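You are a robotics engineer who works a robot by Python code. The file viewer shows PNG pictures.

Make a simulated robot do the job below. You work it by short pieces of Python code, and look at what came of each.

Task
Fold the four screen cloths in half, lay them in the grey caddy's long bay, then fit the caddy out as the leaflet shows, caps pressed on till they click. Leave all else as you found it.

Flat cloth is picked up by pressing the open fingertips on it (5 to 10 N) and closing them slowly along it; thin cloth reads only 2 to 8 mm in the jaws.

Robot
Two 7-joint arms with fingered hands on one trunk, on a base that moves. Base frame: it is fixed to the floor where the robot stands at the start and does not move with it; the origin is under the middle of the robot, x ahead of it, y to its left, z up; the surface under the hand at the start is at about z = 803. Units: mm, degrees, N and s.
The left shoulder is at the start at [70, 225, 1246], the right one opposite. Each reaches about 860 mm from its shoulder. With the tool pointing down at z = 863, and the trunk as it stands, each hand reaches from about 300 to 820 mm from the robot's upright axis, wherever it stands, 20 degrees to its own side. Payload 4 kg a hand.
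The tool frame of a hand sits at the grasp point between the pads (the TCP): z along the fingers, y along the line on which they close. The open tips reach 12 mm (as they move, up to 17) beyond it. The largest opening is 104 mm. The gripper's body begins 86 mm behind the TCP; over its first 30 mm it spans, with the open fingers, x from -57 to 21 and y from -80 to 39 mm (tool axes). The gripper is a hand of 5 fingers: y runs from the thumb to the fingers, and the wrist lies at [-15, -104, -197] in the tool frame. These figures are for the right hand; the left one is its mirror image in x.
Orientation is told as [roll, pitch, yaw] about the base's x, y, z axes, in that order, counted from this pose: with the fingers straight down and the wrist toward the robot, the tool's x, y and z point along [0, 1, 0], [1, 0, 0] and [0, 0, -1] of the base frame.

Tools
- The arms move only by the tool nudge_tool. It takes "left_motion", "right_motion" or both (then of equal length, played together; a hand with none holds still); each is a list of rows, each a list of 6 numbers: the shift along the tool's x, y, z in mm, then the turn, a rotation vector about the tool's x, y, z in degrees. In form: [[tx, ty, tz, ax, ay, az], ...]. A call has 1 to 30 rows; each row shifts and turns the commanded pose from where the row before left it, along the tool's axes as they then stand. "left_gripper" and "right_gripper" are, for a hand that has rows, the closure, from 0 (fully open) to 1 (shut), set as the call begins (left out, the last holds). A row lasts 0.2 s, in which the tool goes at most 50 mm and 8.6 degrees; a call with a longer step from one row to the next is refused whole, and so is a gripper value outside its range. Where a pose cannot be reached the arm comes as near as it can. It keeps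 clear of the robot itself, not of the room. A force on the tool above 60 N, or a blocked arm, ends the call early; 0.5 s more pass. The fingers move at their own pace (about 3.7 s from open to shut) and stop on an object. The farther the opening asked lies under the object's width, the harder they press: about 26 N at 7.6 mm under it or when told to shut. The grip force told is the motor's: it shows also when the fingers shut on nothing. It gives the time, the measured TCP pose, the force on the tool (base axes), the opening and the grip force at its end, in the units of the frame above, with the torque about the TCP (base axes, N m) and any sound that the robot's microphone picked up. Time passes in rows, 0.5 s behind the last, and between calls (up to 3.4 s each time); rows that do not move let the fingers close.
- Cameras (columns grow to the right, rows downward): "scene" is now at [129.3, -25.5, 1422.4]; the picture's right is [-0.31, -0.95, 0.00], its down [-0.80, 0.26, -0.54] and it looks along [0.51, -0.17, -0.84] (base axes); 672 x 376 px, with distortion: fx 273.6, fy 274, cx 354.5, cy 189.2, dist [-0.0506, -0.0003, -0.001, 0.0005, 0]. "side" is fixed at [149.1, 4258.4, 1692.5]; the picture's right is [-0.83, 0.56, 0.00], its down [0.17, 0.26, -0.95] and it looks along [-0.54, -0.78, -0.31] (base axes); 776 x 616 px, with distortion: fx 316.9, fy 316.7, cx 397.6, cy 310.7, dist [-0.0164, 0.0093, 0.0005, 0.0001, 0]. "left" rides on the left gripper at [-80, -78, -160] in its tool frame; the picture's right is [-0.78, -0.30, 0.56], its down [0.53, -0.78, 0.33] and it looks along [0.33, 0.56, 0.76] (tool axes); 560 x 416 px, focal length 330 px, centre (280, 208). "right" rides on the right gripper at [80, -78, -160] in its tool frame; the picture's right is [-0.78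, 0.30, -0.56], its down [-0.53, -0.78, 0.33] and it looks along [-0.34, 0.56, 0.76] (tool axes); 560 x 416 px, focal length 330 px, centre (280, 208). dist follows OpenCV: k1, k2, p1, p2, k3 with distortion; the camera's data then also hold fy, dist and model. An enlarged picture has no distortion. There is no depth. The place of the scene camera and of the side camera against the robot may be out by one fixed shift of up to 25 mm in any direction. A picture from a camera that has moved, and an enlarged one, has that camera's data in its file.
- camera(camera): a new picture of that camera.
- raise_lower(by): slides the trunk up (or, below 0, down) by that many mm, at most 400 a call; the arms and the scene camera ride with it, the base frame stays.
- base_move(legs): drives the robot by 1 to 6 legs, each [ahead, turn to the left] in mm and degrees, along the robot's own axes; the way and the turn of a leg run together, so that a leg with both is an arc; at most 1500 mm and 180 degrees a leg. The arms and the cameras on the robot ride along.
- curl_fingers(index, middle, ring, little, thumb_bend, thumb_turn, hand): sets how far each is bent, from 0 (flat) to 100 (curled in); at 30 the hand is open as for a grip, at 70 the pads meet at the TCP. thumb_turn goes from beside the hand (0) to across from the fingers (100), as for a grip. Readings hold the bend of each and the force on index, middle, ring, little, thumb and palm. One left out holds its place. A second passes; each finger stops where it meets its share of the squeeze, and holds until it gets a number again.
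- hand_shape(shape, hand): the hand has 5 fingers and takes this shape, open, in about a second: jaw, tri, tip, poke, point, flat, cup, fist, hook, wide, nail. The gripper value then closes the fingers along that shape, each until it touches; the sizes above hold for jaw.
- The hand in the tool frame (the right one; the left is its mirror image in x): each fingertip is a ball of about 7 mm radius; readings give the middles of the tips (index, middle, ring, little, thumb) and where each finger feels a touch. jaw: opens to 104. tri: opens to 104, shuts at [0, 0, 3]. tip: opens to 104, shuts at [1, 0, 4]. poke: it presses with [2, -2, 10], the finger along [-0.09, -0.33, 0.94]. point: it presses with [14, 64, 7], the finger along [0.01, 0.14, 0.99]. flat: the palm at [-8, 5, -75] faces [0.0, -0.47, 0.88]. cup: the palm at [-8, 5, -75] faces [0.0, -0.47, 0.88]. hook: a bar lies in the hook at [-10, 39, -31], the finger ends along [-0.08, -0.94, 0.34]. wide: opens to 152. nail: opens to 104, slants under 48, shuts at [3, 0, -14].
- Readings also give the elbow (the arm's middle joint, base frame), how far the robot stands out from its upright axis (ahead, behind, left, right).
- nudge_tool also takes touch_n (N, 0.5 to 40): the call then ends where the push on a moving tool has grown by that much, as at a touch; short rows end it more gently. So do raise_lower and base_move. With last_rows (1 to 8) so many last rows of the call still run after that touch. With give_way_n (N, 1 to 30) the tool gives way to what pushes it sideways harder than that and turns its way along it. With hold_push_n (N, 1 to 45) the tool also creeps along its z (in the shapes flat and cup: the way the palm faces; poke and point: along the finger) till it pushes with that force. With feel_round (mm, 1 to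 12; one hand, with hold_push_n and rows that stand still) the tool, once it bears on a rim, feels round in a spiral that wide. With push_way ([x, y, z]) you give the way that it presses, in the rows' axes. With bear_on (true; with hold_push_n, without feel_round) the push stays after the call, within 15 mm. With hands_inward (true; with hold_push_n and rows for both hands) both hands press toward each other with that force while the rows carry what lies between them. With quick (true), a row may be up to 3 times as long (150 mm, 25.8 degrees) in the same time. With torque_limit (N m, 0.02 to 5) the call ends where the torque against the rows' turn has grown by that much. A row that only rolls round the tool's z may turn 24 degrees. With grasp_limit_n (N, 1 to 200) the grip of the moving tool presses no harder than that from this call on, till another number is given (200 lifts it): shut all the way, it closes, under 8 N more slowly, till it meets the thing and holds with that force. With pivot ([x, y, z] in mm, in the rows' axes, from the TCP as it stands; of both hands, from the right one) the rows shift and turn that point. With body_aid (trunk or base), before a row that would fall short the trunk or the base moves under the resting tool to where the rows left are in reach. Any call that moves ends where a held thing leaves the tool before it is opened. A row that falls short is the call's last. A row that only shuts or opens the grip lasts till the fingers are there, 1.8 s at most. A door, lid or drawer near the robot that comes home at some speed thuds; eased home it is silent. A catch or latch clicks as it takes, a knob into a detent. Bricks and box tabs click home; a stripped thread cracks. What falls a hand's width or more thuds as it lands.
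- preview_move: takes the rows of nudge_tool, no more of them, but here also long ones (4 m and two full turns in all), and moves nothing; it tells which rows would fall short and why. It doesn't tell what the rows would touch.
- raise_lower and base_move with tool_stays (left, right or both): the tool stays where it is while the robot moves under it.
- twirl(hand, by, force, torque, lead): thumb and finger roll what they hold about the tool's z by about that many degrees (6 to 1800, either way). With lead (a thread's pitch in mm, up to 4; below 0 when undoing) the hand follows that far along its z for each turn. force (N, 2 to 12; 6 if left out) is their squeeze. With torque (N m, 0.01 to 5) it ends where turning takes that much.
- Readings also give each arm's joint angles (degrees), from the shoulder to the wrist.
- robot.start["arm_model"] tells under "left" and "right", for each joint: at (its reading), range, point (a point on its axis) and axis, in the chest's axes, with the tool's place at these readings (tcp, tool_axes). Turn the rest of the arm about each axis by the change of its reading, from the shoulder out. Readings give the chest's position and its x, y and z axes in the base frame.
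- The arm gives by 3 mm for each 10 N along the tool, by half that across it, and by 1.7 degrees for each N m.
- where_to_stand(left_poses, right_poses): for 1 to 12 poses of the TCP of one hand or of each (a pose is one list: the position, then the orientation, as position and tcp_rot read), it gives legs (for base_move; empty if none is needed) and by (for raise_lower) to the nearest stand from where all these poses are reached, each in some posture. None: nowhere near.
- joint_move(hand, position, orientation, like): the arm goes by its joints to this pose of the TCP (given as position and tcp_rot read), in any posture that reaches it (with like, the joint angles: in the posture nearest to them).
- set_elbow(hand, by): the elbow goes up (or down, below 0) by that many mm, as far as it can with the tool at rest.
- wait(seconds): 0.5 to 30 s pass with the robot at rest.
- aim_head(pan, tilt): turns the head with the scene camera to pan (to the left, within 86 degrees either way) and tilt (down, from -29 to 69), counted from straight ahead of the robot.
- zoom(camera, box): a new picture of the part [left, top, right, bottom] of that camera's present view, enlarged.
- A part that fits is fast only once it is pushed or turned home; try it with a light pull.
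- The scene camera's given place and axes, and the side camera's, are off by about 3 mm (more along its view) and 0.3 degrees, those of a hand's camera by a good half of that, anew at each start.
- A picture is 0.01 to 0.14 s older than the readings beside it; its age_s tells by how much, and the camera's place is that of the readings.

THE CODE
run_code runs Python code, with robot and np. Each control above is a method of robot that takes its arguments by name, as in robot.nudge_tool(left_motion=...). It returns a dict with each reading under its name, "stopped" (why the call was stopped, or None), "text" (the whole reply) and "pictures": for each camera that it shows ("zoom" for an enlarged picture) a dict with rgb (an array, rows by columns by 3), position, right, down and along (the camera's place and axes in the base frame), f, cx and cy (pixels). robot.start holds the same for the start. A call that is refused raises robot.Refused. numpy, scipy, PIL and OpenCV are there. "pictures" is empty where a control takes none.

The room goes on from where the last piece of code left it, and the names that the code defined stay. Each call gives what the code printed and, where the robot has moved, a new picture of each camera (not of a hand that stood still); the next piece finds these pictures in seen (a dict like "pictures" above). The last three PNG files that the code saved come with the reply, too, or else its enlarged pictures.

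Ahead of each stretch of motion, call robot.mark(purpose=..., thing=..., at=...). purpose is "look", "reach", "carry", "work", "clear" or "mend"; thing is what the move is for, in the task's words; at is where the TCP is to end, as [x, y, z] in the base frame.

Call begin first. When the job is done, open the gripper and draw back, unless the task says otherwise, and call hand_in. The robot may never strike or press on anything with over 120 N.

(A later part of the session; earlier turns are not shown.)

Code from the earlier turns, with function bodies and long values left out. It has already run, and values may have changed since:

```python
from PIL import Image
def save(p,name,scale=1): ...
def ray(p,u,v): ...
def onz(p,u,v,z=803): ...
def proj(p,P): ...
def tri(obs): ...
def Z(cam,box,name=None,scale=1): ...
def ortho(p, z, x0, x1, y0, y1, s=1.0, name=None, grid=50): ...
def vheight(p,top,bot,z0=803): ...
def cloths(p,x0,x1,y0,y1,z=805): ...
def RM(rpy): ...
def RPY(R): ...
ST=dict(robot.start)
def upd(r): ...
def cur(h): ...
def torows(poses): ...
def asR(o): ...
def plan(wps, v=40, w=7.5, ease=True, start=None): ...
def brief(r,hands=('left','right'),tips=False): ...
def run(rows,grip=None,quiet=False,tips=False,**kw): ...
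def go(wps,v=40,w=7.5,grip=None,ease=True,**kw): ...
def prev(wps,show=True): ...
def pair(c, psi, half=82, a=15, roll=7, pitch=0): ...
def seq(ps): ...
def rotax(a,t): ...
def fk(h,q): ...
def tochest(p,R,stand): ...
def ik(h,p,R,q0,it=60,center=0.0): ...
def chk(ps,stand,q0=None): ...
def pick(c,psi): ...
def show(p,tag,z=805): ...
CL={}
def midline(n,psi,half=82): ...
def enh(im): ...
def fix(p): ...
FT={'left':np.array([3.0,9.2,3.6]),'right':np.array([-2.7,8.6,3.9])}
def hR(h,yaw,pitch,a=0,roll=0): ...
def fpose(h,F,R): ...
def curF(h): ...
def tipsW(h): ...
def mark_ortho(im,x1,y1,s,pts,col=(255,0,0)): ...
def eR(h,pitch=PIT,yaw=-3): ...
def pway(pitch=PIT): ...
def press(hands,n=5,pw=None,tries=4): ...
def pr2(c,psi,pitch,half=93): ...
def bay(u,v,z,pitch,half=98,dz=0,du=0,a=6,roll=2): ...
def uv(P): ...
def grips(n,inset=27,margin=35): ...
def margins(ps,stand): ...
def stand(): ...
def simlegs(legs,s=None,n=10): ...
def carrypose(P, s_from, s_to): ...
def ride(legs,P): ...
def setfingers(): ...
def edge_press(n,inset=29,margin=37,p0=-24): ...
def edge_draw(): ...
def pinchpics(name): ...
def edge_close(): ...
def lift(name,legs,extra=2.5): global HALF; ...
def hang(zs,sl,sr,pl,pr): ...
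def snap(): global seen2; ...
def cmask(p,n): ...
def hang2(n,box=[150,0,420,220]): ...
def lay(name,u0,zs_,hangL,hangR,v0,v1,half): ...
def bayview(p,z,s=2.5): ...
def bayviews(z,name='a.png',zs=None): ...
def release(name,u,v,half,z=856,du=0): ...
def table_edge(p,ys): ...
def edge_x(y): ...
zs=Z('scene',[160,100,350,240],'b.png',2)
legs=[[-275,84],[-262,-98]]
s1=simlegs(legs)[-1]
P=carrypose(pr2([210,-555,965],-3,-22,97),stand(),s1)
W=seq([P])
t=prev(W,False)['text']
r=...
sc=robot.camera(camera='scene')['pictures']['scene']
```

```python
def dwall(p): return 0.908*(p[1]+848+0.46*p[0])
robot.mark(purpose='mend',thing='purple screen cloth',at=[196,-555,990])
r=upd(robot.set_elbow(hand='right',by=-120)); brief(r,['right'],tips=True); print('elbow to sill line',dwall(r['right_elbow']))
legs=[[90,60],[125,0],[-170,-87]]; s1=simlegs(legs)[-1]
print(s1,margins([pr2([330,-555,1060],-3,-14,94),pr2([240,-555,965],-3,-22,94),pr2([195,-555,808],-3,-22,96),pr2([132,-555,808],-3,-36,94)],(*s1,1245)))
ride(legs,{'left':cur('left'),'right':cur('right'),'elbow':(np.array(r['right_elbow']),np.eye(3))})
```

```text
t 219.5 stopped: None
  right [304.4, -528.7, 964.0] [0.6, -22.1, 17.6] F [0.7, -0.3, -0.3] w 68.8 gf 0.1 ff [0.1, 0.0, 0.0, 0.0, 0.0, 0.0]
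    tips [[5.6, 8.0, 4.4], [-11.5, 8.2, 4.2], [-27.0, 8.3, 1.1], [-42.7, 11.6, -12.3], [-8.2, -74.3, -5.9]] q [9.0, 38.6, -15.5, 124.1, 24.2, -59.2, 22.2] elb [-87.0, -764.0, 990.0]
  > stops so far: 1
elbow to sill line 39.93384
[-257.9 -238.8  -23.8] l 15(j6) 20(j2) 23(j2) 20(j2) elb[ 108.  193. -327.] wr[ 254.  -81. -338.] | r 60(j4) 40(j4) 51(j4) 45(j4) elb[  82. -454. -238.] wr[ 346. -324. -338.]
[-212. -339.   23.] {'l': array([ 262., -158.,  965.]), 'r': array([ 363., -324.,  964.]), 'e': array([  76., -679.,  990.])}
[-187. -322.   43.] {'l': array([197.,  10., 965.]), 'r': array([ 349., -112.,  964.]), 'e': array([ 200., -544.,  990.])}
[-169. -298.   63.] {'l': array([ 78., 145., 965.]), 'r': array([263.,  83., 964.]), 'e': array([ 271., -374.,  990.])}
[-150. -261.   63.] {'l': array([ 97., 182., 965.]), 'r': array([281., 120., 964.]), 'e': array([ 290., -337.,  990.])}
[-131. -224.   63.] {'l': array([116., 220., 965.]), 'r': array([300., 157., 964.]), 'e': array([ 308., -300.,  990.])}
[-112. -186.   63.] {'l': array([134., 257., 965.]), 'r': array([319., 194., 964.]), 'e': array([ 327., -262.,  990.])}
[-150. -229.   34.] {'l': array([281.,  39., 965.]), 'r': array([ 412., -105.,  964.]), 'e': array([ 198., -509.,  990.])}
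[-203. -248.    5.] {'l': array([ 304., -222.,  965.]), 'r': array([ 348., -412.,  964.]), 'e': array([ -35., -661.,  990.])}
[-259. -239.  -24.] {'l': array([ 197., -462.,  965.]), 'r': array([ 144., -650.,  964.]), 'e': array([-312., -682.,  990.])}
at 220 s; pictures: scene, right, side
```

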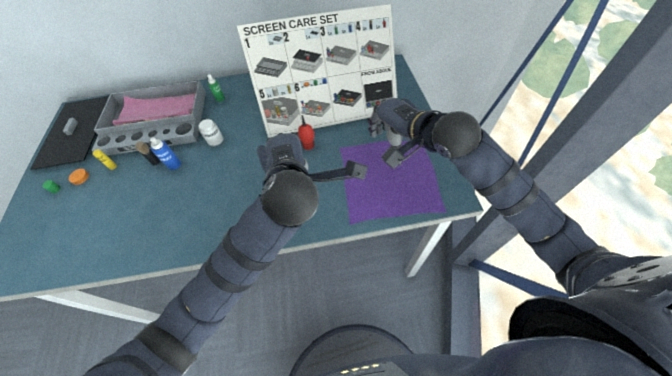

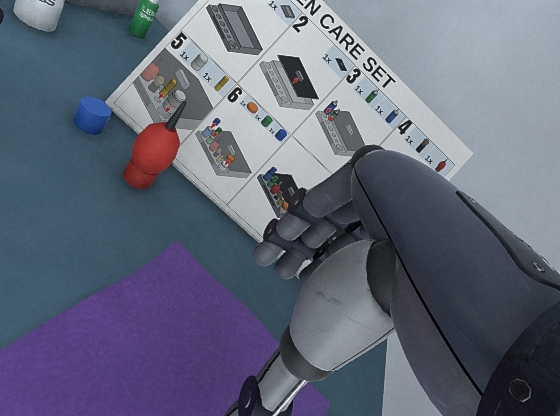

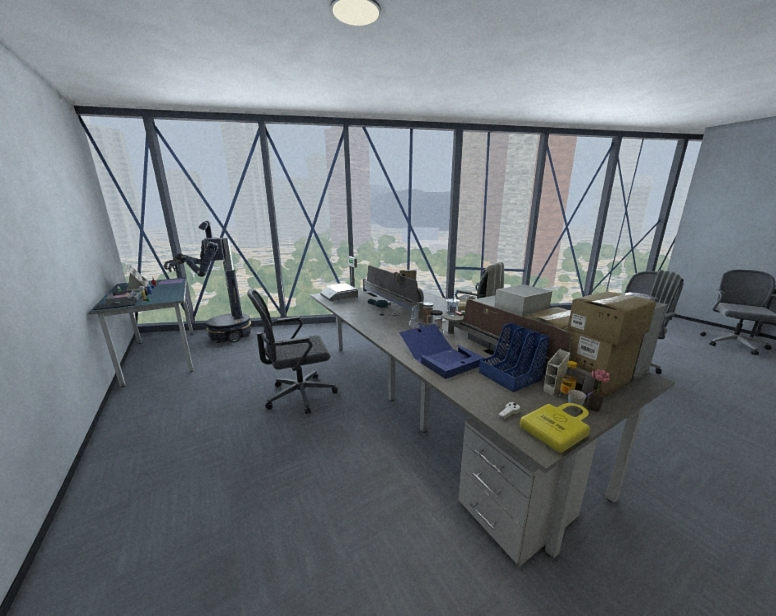

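```python
r=upd(robot.base_move(legs=legs)); brief(r,tips=True); print(stand(),dwall(r['right_elbow']),r['stands out'])
print(grips('purple',29,41))
```

```text
t 227.5 stopped: None
  left [188.5, -476.6, 965.7] [-0.6, -21.5, -24.6] F [-0.3, -1.3, -0.2] w 67.3 gf 0.1 ff [0.1, 0.0, 0.0, 0.0, 0.0, 0.1]
    tips [[-5.8, 7.9, 3.8], [11.2, 8.7, 3.5], [26.8, 8.7, 0.9], [43.1, 11.5, -12.7], [6.4, -72.3, -4.4]] q [26.9, 5.3, -55.0, 114.9, -23.0, -92.0, 52.3] elb [53.0, -121.0, 956.0]
  right [129.0, -662.3, 964.6] [0.6, -22.1, -11.7] F [0.8, -2.4, -0.3] w 68.8 gf 0.0 ff [0.1, 0.0, 0.0, 0.0, 0.0, 0.0]
    tips [[5.6, 8.0, 4.4], [-11.5, 8.2, 4.2], [-27.0, 8.3, 1.1], [-42.7, 11.6, -12.3], [-8.2, -74.3, -5.9]] q [9.2, 38.6, -15.6, 124.1, 24.1, -59.2, 22.3] elb [-327.0, -677.0, 990.0]
  > stops so far: 1
[-258.2 -236.2  -26. ] 18.686639999999986 [570.0, 270.0, 320.0, 500.0]
{'left': array([ 219., -460.]), 'right': array([ 195.7, -650. ])}
at 227 s; pictures: scene, right, left, side
```

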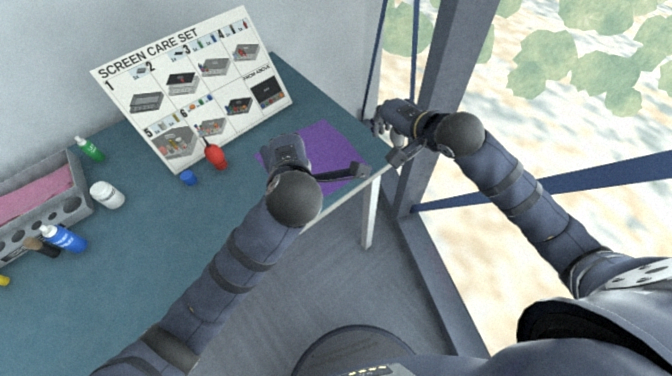

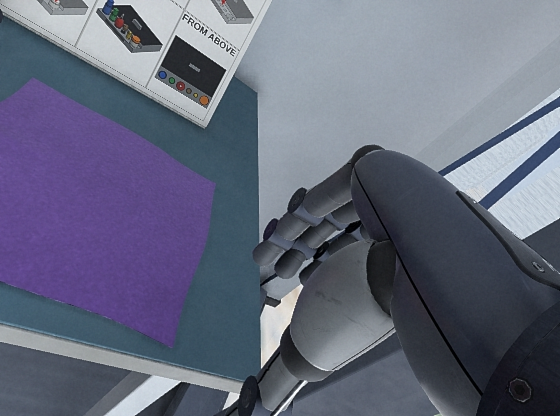

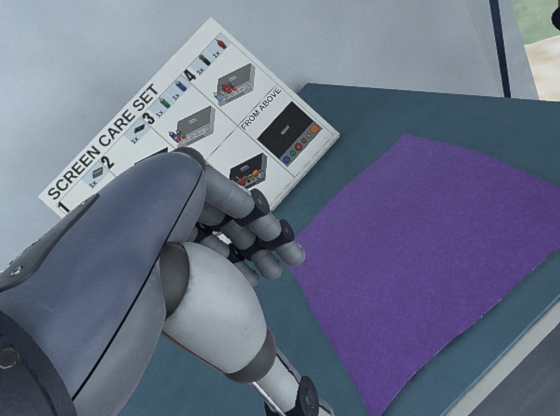

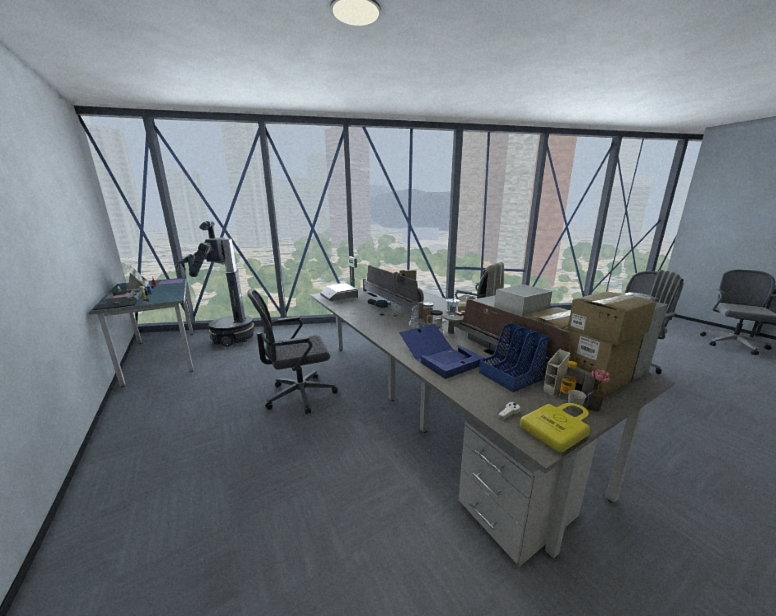

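```python
print(onz(seen['right'],172,347,805),CL['purple']['cor'][2],onz(seen['left'],430,358,805),onz(seen['left'],500,392,803),edge_x(-560))
robot.mark(purpose='reach',thing='purple screen cloth',at=[200,-555,812])
g=grips('purple',29,42); g['right'][0]-=1; p0=-5
W={h:[fpose(h,[g[h][0]-2,g[h][1],850],eR(h,p0,-5)),fpose(h,[*g[h],814],eR(h,p0,-5))] for h in g}
W2={h:W[h]+[fpose(h,[edge_x(g[h][1])+2,g[h][1]+1,812],eR(h))] for h in g}
t=prev(W2,False)['text']; print(t[:400])
if 'every row' in t:
    r=go(W,v=32,quiet=True); r=press(['left','right'],6,pway(p0)); pinchpics('a.png'); print(r['right_elbow'],dwall(r['right_elbow']),tipsW('left')[4],tipsW('right')[4])
    robot.mark(purpose='work',thing='purple screen cloth',at=[132,-554,808])
    W={}
    for h in g:
        F=curF(h); xe=edge_x(F[1])+2; W[h]=[fpose(h,[F[0]+0.22*(xe-F[0]),F[1],F[2]],eR(h,-6,-5)),fpose(h,[xe,F[1]+(1.5 if h=='left' else 0),F[2]],eR(h))]
    r=go(W,v=8,w=5,hold_push_n=6,push_way=pway(-20),tips=True); pinchpics('b.png')
    for h in W: T=tipsW(h); print(h,'tips inside edge',[round(t[0]-edge_x(t[1]),1) for t in T[:2]],T[:2,2])
```

```text
[ 149.2 -675.5  805. ] [ 149.5 -678. ] [ 178.9 -496.9  805. ] [ 131.4 -511.9  803. ] 139.76
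every row is in reach
left fingertips at the last pose, as now bent (base frame): [[145.0, -468.0, 811.0], [149.0, -451.0, 812.0], [149.0, -435.0, 814.0], [145.0, -418.0, 827.0], [78.0, -444.0, 771.0]]
right fingertips at the last pose, as now bent (base frame): [[136.0, -640.0, 812.0], [137.0, -657.0, 812.0], [137.0, -673.0, 815.0], [132.0, -689.0, 827.0], [65.0, -658.0, 772.0]]
t 230.5 stopped: None
  left [211.4, -461.2, 814.2] [-2.5, -5.3, -10.2] F [2.2, 1.0, 6.1] w 67.3 gf 0.1 ff [0.0, 0.0, 0.0, 0.0, 0.1, 0.0]
  right [188.2, -647.4, 813.9] [2.3, -5.3, 0.2] F [1.2, -2.7, 5.1] w 68.8 gf 0.0 ff [0.1, 0.1, 0.0, 0.0, 0.1, 0.0]
  > left joints allow a turn about the tool's z of: [240.0, -20.0]
  > right joints allow a turn about the tool's z of: [190.0, -120.0]
  > stops so far: 1
[-244.0, -668.0, 985.0] 61.52607999999999 [ 141.3 -441.9  811.6] [ 113.7 -656.1  812.6]
t 233.3 stopped: None
  left [138.1, -460.7, 807.5] [0.2, -35.7, -9.1] F [2.1, -0.3, 6.9] w 69.5 gf 0.1 ff [0.0, 0.1, 0.1, 0.1, 0.0, 0.0]
    tips [[-6.4, 10.4, 4.0], [11.3, 13.8, 5.6], [26.8, 8.7, 0.9], [43.1, 11.5, -12.7], [6.4, -72.3, -4.4]] q [11.1, 1.2, -68.5, 87.8, -61.9, -85.7, 87.6] elb [-38.0, -106.0, 922.0]
  right [129.5, -646.8, 806.7] [-0.4, -36.1, 2.8] F [3.3, -1.9, 7.3] w 72.0 gf 0.1 ff [0.0, 0.0, 0.0, 0.0, 0.0, 0.0]
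    tips [[6.3, 11.7, 5.0], [-10.2, 13.5, 5.7], [-27.0, 8.3, 1.1], [-42.7, 11.6, -12.3], [-8.2, -74.3, -5.9]] q [0.7, 41.9, -30.4, 97.0, 43.2, -3.4, -6.9] elb [-368.0, -669.0, 993.0]
  > left joints allow a turn about the tool's z of: [250.0, -20.0]
  > right joints allow a turn about the tool's z of: [40.0, -270.0]
  > stops so far: 1
left tips inside edge [np.float64(3.1), np.float64(8.6)] [810.3 811. ]
right tips inside edge [np.float64(6.2), np.float64(9.6)] [809.5 810.1]
at 233 s; pictures: scene, right, left, side, a.png, b.png
```

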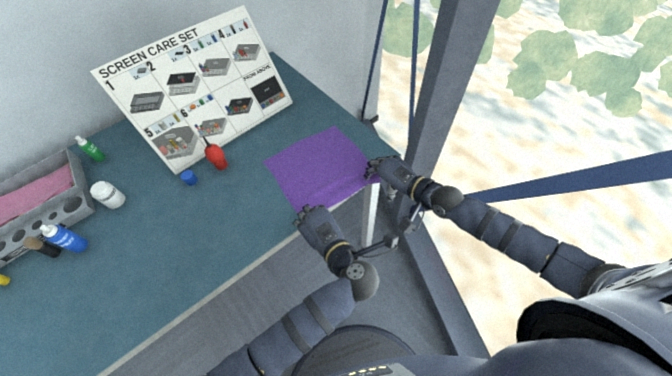

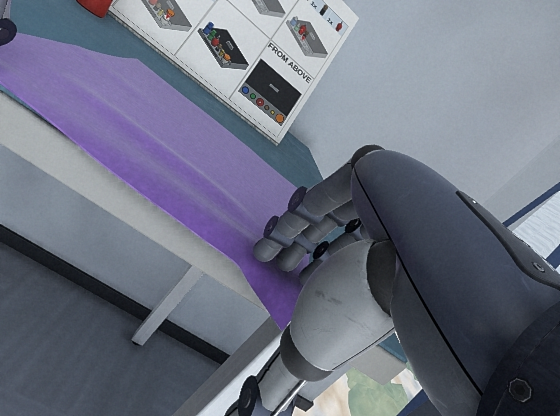

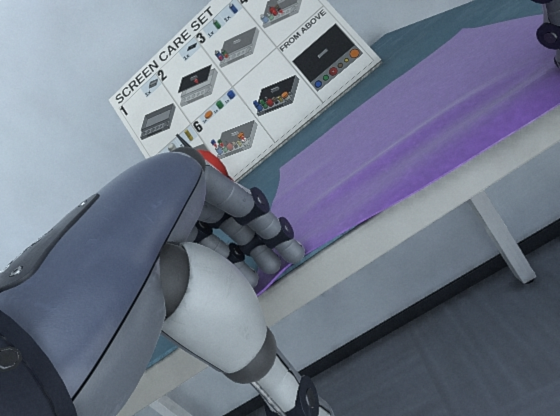

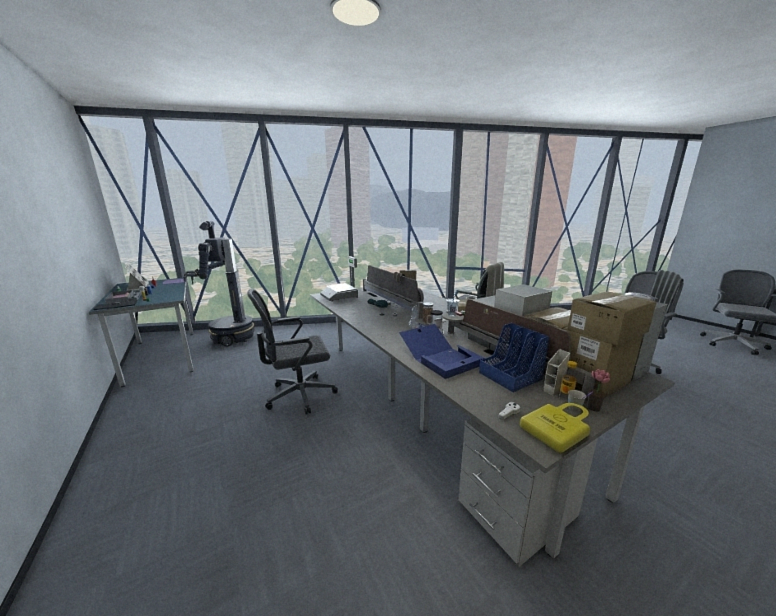

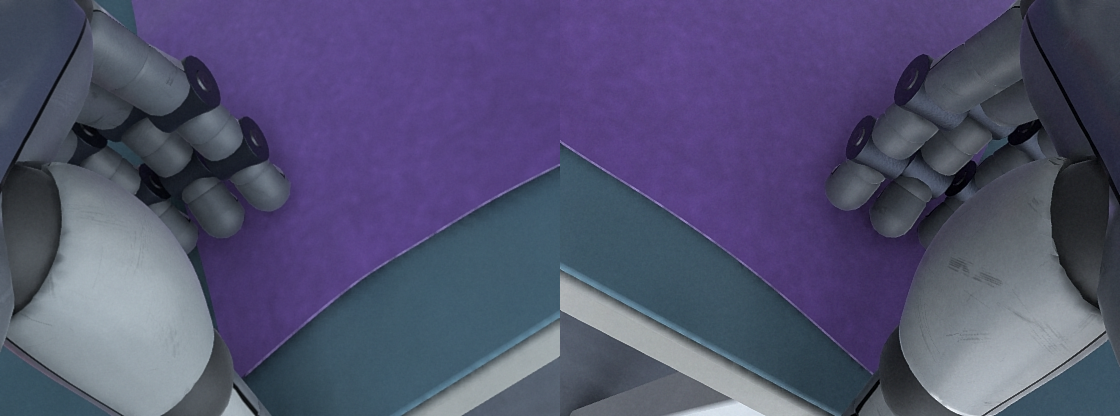

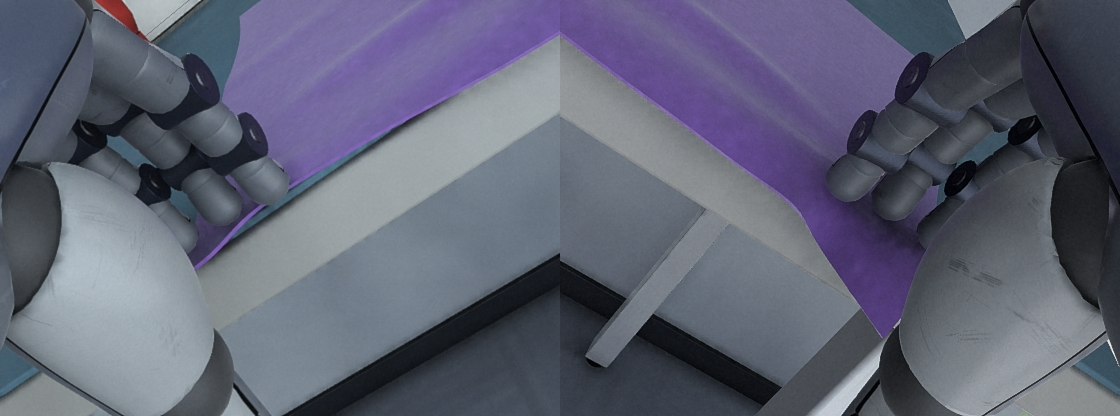

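```python
robot.mark(purpose='mend',thing='purple screen cloth',at=[138,-461,808])
F=curF('left'); R=eR('left')
r=go({'left':[fpose('left',[F[0]-1,F[1],836],R),fpose('left',[178,-461,838],R),fpose('left',[183,-461,826],R),fpose('left',[183,-461,816],R)]},v=14,quiet=True)
r=press(['left'],8,pway()); F=curF('left'); pinchpics('a.png')
r=go({'left':[fpose('left',[edge_x(F[1])+2,F[1],F[2]],R)]},v=6,hold_push_n=8,push_way=pway()); pinchpics('c.png')
print(tipsW('left')[:2])
```

```text
t 236.3 stopped: None
  left [171.9, -462.0, 808.4] [0.8, -36.0, -9.0] F [0.4, 0.9, 7.8] w 67.7 gf 0.1 ff [0.0, 0.0, 0.1, 0.0, 0.0, 0.0]
  > left joints allow a turn about the tool's z of: [250.0, -20.0]
  > stops so far: 1
t 238.3 stopped: None
  left [139.9, -461.6, 806.1] [0.8, -36.3, -9.0] F [7.6, -1.6, 8.3] w 72.0 gf 0.1 ff [0.1, 0.0, 0.0, 0.0, 0.0, 0.0]
  > left joints allow a turn about the tool's z of: [250.0, -10.0]
  > stops so far: 1
[[ 151.3 -470.4  809.3]
 [ 158.4 -452.1  810.2]]
at 238 s; pictures: scene, side, a.png, c.png
```

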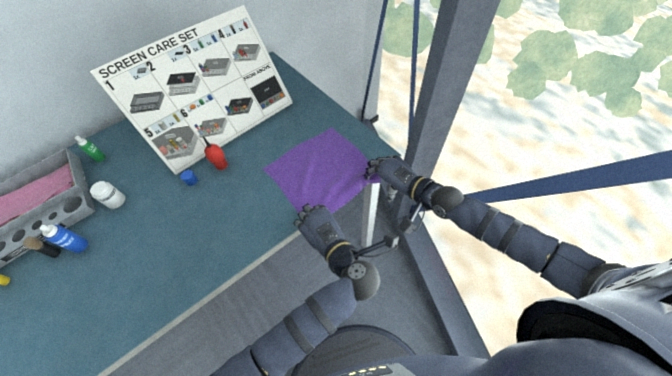

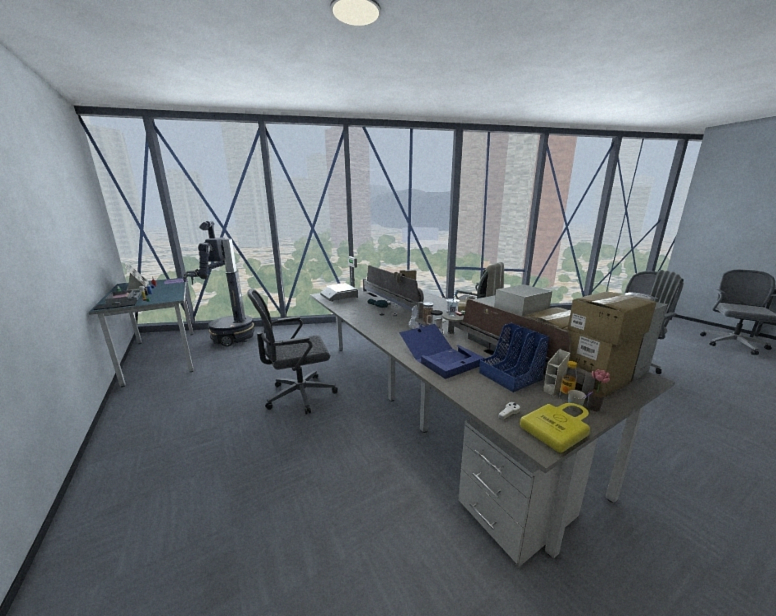

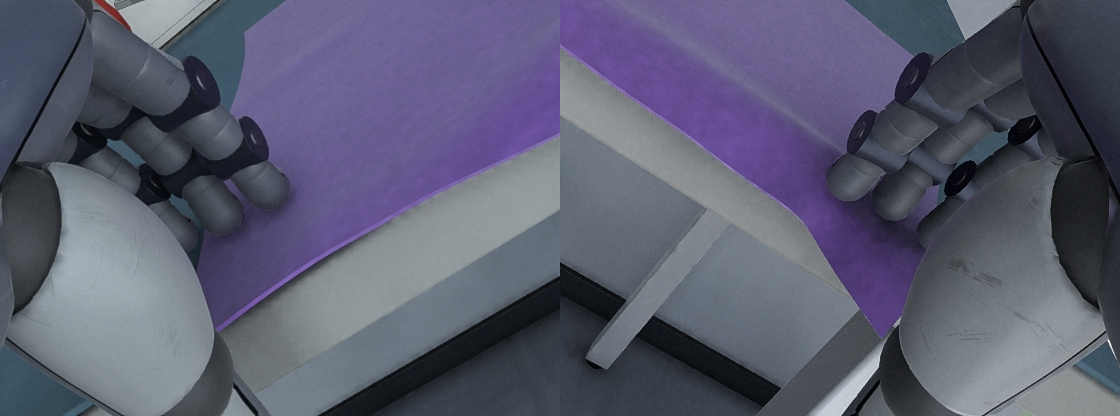

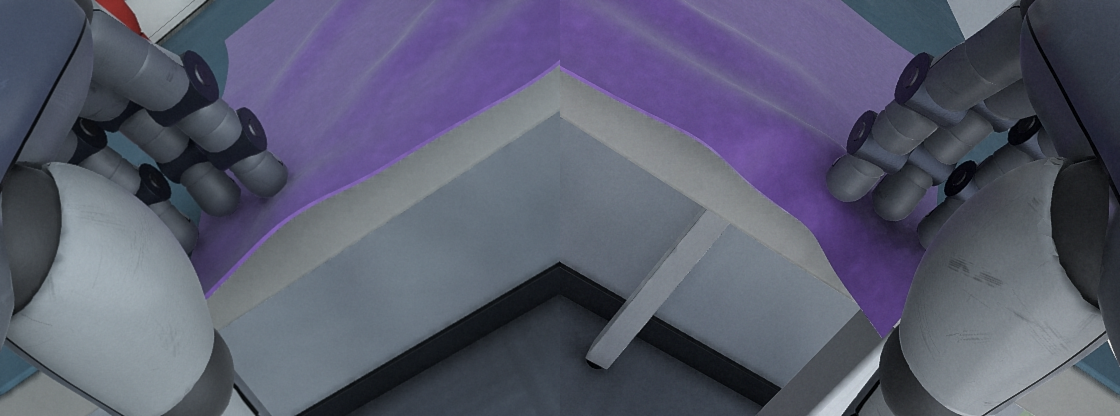

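```python
robot.mark(purpose='work',thing='purple screen cloth',at=[134,-554,808])
r=edge_close()
```

```text
t 243.0 stopped: None
  left [138.5, -462.3, 807.4] [0.5, -36.2, -9.0] F [4.3, -3.5, 10.1] w 0.0 gf 14.4 ff [0.0, 0.1, 0.0, 0.1, 0.0, 0.0]
    tips [[-6.4, 11.3, 5.5], [10.7, 11.7, 4.4], [27.3, 4.4, 0.1], [43.7, 4.8, -12.5], [0.3, 1.4, 1.5]] q [10.3, 0.4, -67.4, 86.9, -63.4, -84.9, 87.4] elb [-44.0, -108.0, 921.0]
  right [128.0, -646.9, 807.2] [-0.4, -36.1, 2.7] F [-0.7, -1.4, 7.8] w 0.0 gf 14.1 ff [0.1, 0.0, 0.0, 0.0, 0.1, 0.0]
    tips [[6.3, 8.5, 4.4], [-11.3, 11.4, 4.4], [-26.5, 1.7, 0.5], [-43.9, 5.0, -14.2], [0.4, 1.5, -0.5]] q [0.5, 41.9, -30.2, 97.2, 43.2, -3.5, -6.9] elb [-369.0, -669.0, 993.0]
  > left joints allow a turn about the tool's z of: [250.0, -10.0]
  > right joints allow a turn about the tool's z of: [40.0, -270.0]
  > stops so far: 1
at 243 s; pictures: scene, right, left, side, a.png, b.png
```

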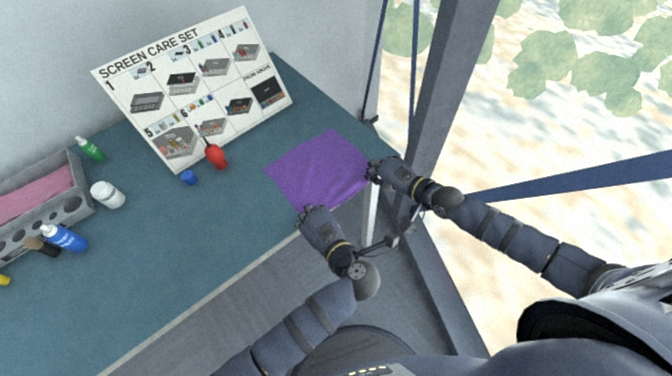

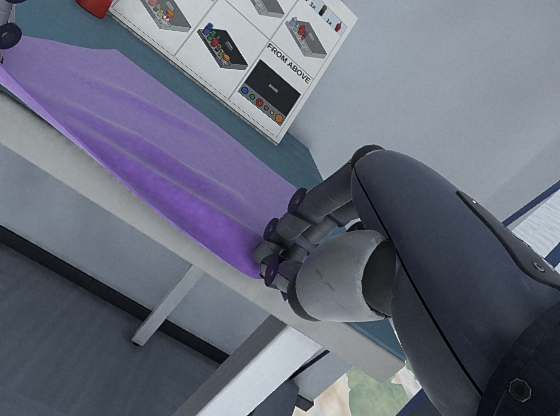

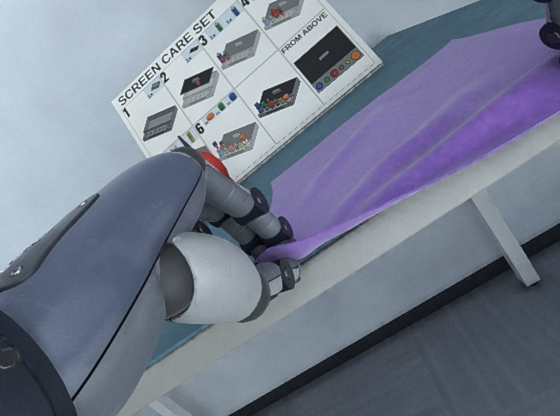

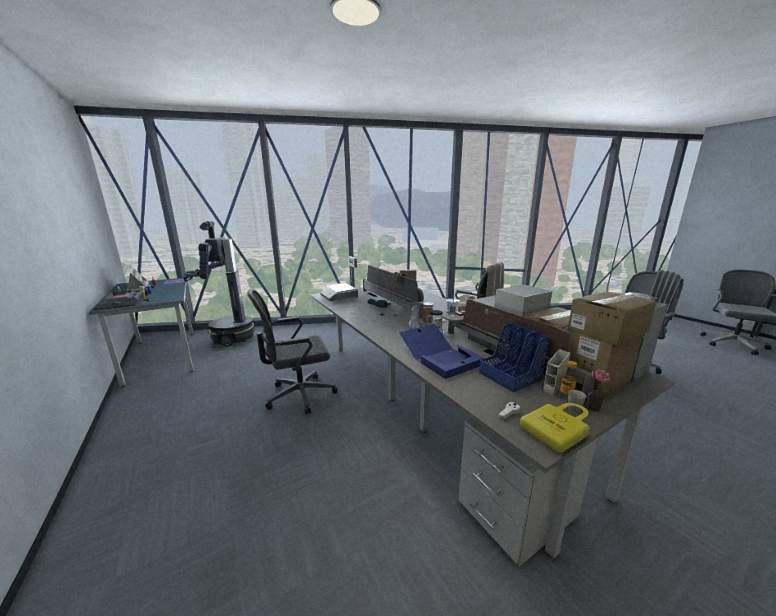

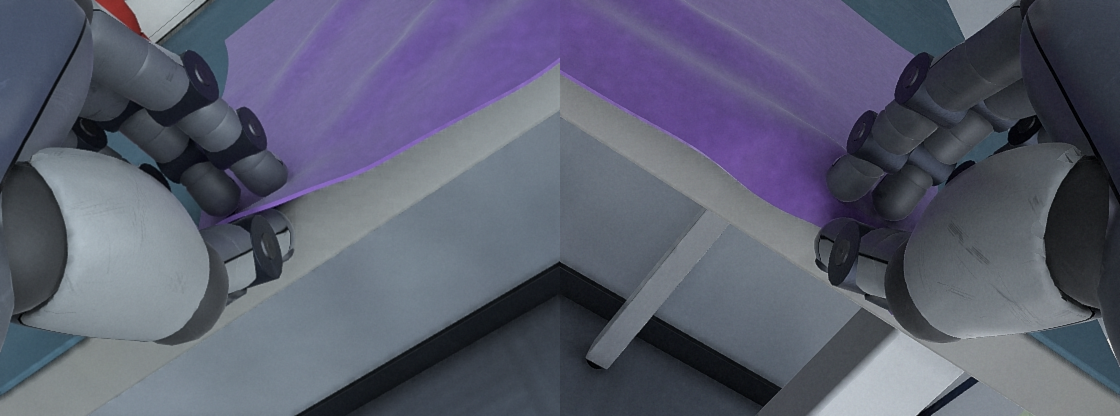

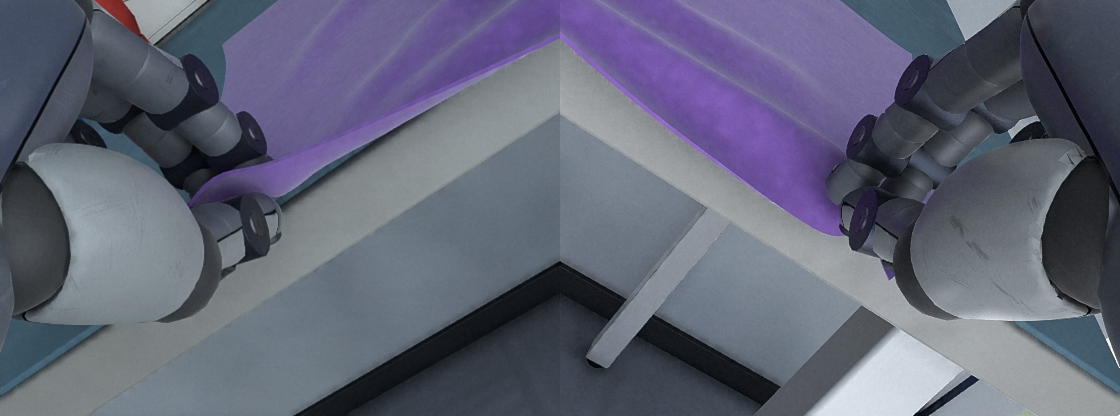

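```python
robot.mark(purpose='mend',thing='purple screen cloth',at=[128,-647,808])
r=upd(robot.curl_fingers(hand='right',index=69,middle=69,ring=69,little=69,thumb_bend=25))
F=curF('right'); R=eR('right')
r=go({'right':[fpose('right',[F[0]+17,F[1],F[2]],R)]},v=6,hold_push_n=6,push_way=pway(),quiet=True); pinchpics('a.png')
F=curF('right'); xe=edge_x(F[1])+6
r=go({'right':[fpose('right',[F[0],F[1],824],R),fpose('right',[xe,F[1],824],R),fpose('right',[xe,F[1],815],R)]},v=8,quiet=True)
r=press(['right'],5,pway()); pinchpics('b.png'); print(tipsW('right')[:2],edge_x(F[1]))
```

```text
t 248.8 stopped: None
  right [133.0, -647.2, 808.1] [-0.8, -35.8, 3.0] F [-0.5, -1.8, 4.5] w 57.6 gf 0.1 ff [0.0, 0.1, 0.0, 0.0, 0.0, 0.0]
  > right joints allow a turn about the tool's z of: [40.0, -270.0]
  > stops so far: 1
[[ 142.3 -640.7  809.9]
 [ 142.9 -657.9  810.6]] 134.91686459052661
at 249 s; pictures: scene, right, side, a.png, b.png
```

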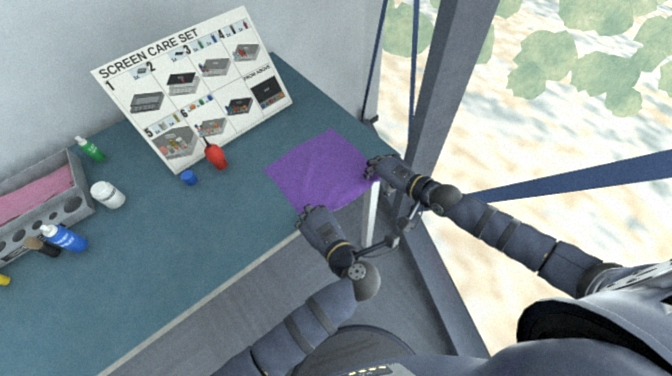

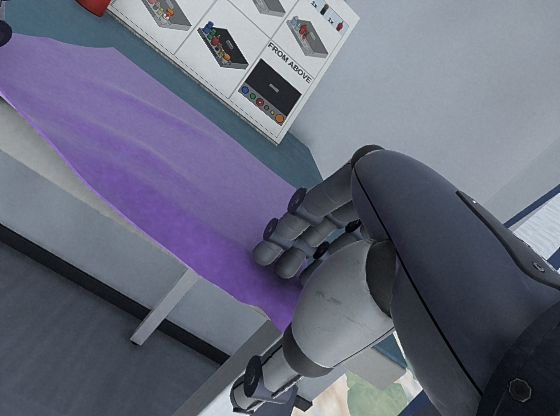

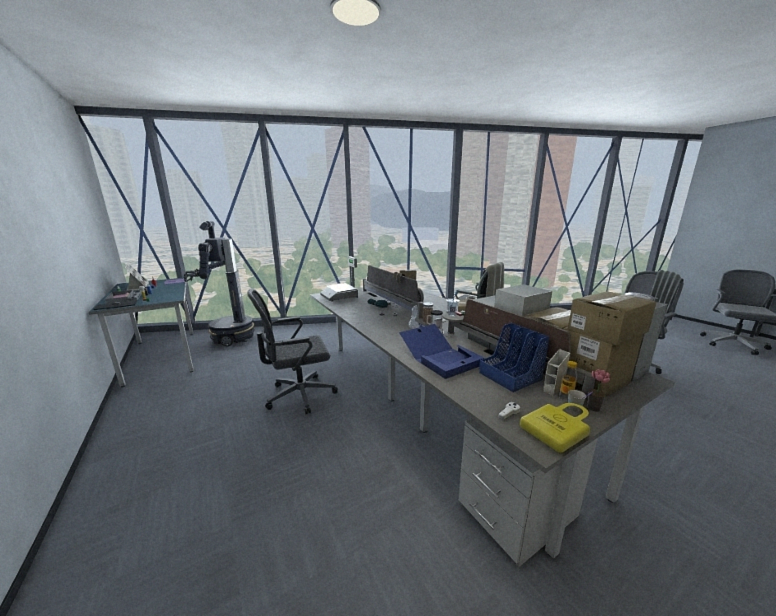

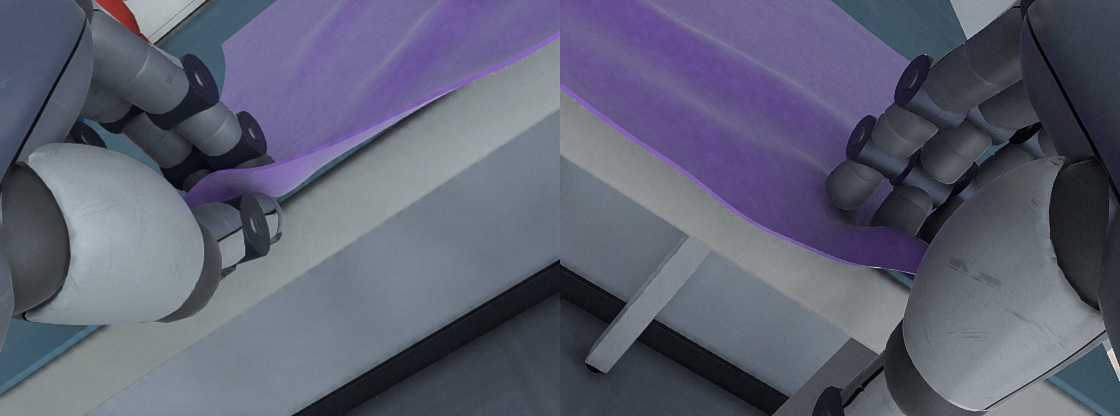

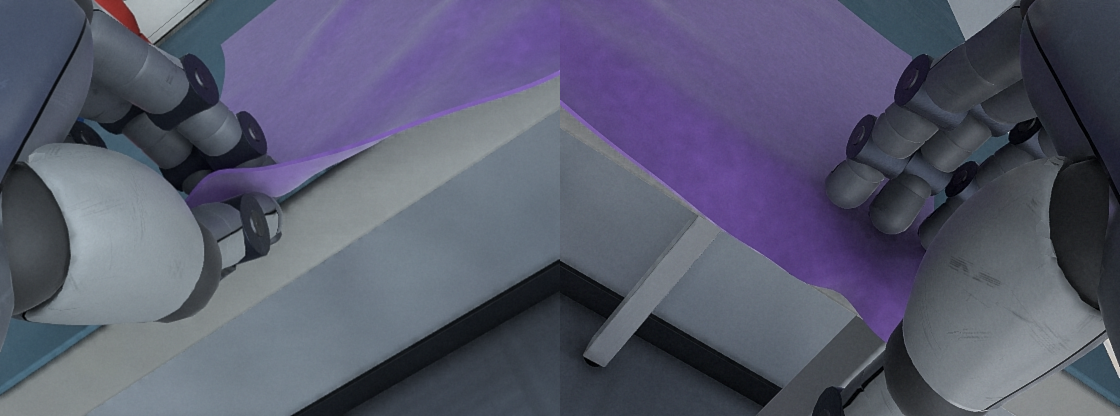

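```python
F=curF('right'); R=eR('right')
r=go({'right':[fpose('right',[edge_x(F[1])+27,F[1],F[2]],R)]},v=6,hold_push_n=7,push_way=pway(),tips=True); print(tipsW('right')[:2],edge_x(F[1]))
pr_=Z('right',[140,160,380,370],'a.png',2); zs=Z('scene',[300,140,420,230],'b.png',2)
```

```text
t 250.5 stopped: None
  right [152.0, -647.7, 808.3] [-0.7, -35.9, 3.3] F [-4.5, -0.6, 5.1] w 57.6 gf 0.1 ff [0.0, 0.0, 0.0, 0.1, 0.0, 0.0]
    tips [[6.1, 8.8, 4.1], [-9.4, 0.9, -2.8], [-27.0, 8.5, -0.3], [-43.3, 11.3, -13.0], [-9.7, -62.5, -0.8]] q [5.6, 40.3, -33.1, 94.0, 43.1, -4.7, -6.4] elb [-346.0, -672.0, 989.0]
  > right joints allow a turn about the tool's z of: [40.0, -270.0]
  > stops so far: 1
[[ 161.2 -641.1  810.1]
 [ 151.6 -657.1  811.2]] 134.92877478554973
at 251 s; pictures: scene, right, side, a.png, b.png
```

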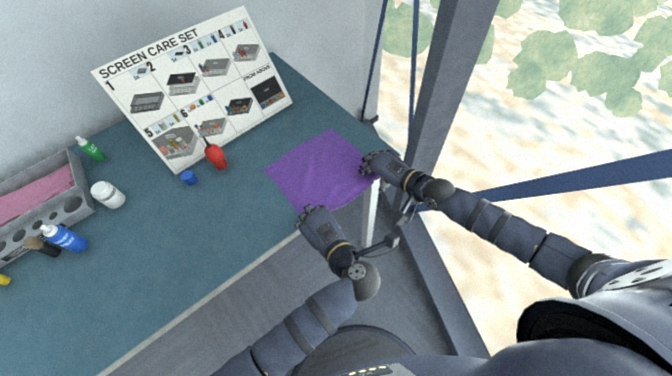

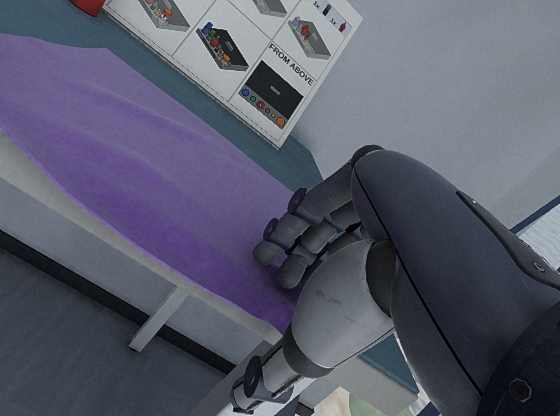

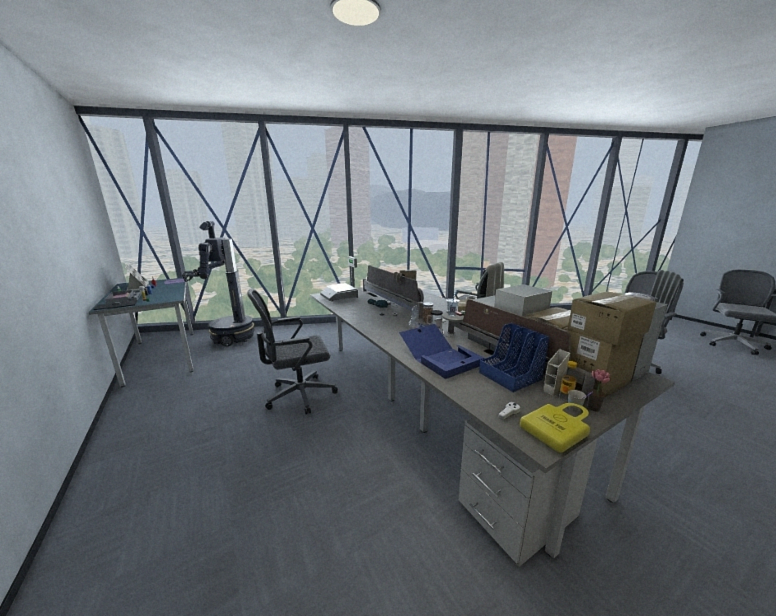

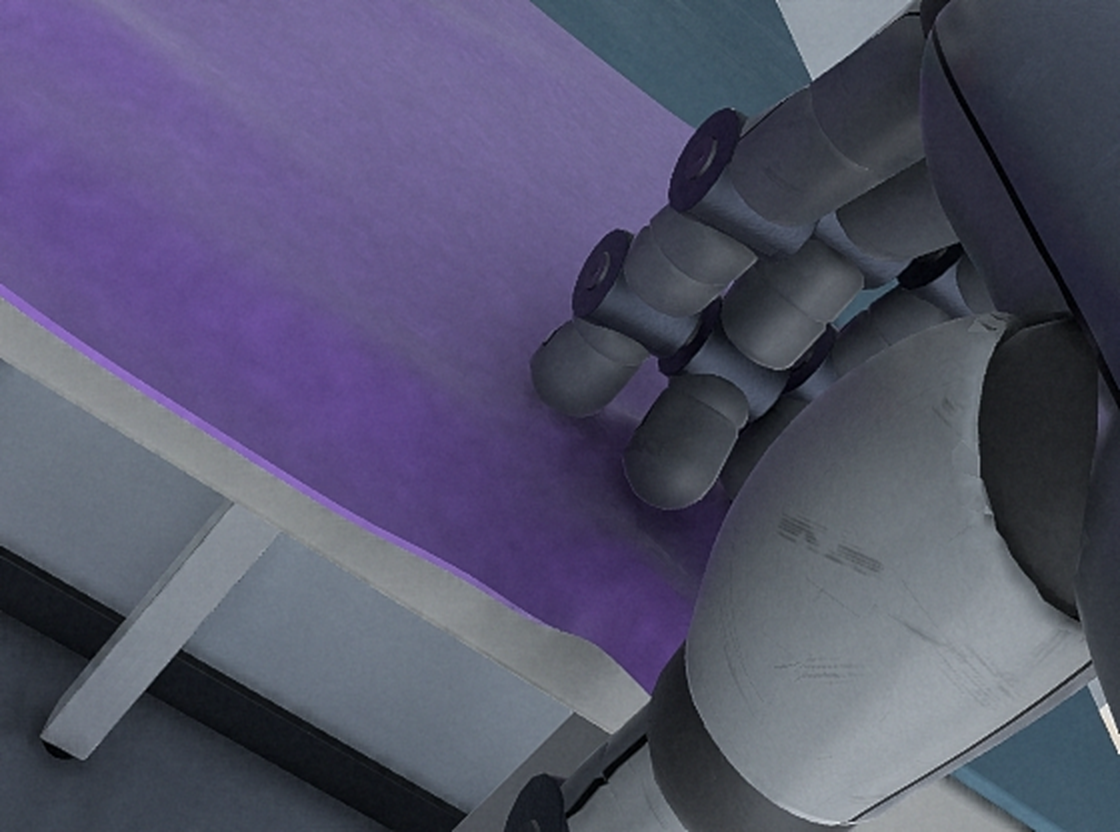

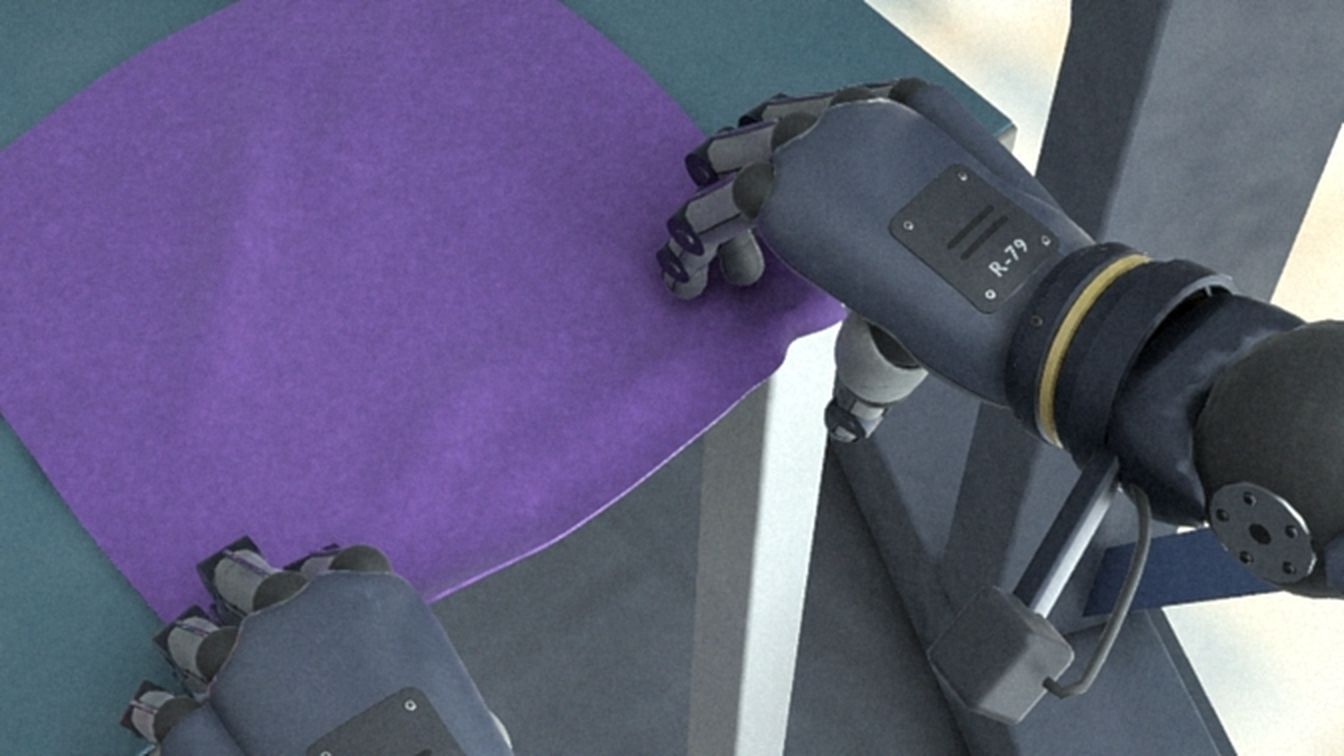

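```python
import inspect
print(FT)
pinchpics('a.png')
s=snap(); Image.fromarray(np.hstack([s['left']['rgb'],s['right']['rgb']]).astype(np.uint8)).save('b.png')
brief(ST,['left','right'],True)
print(tipsW('right'),tipsW('left'))
sc=robot.camera(camera='scene')['pictures']['scene']; Image.fromarray(sc['rgb'].astype(np.uint8)).save('c.png')
```

```text
{'left': array([3. , 9.2, 3.6]), 'right': array([-2.7,  8.6,  3.9])}
t 250.5 stopped: None
  left [136.7, -462.2, 807.2] [0.5, -36.2, -9.1] F [3.5, -1.9, 9.2] w 0.0 gf 14.3 ff [0.1, 0.0, 0.0, 0.0, 0.0, 0.0]
    tips [[-6.4, 11.3, 5.5], [10.8, 11.2, 3.9], [27.6, 3.7, -1.7], [43.7, 4.8, -12.5], [-0.4, 0.6, 1.1]] q [10.2, 0.3, -67.4, 86.9, -63.4, -84.9, 87.4] elb [-44.0, -108.0, 921.0]
  right [152.0, -647.7, 808.3] [-0.7, -35.9, 3.3] F [-4.5, -0.6, 5.1] w 57.6 gf 0.1 ff [0.0, 0.0, 0.0, 0.1, 0.0, 0.0]
    tips [[6.1, 8.8, 4.1], [-9.4, 0.9, -2.8], [-27.0, 8.5, -0.3], [-43.3, 11.3, -13.0], [-9.7, -62.5, -0.8]] q [5.6, 40.3, -33.1, 94.0, 43.1, -4.7, -6.4] elb [-346.0, -672.0, 989.0]
[[ 161.2 -641.1  810.1]
 [ 151.6 -657.1  811.2]
 [ 160.1 -674.3  813.8]
 [ 155.7 -690.7  825.9]
 [ 101.5 -660.3  772.4]] [[ 147.9 -470.4  809.4]
 [ 149.6 -453.3  810.7]
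 [ 142.9 -435.3  811. ]
 [ 139.9 -418.6  820.4]
 [ 137.8 -462.8  806.7]]
at 251 s; pictures: a.png, b.png, c.png
```

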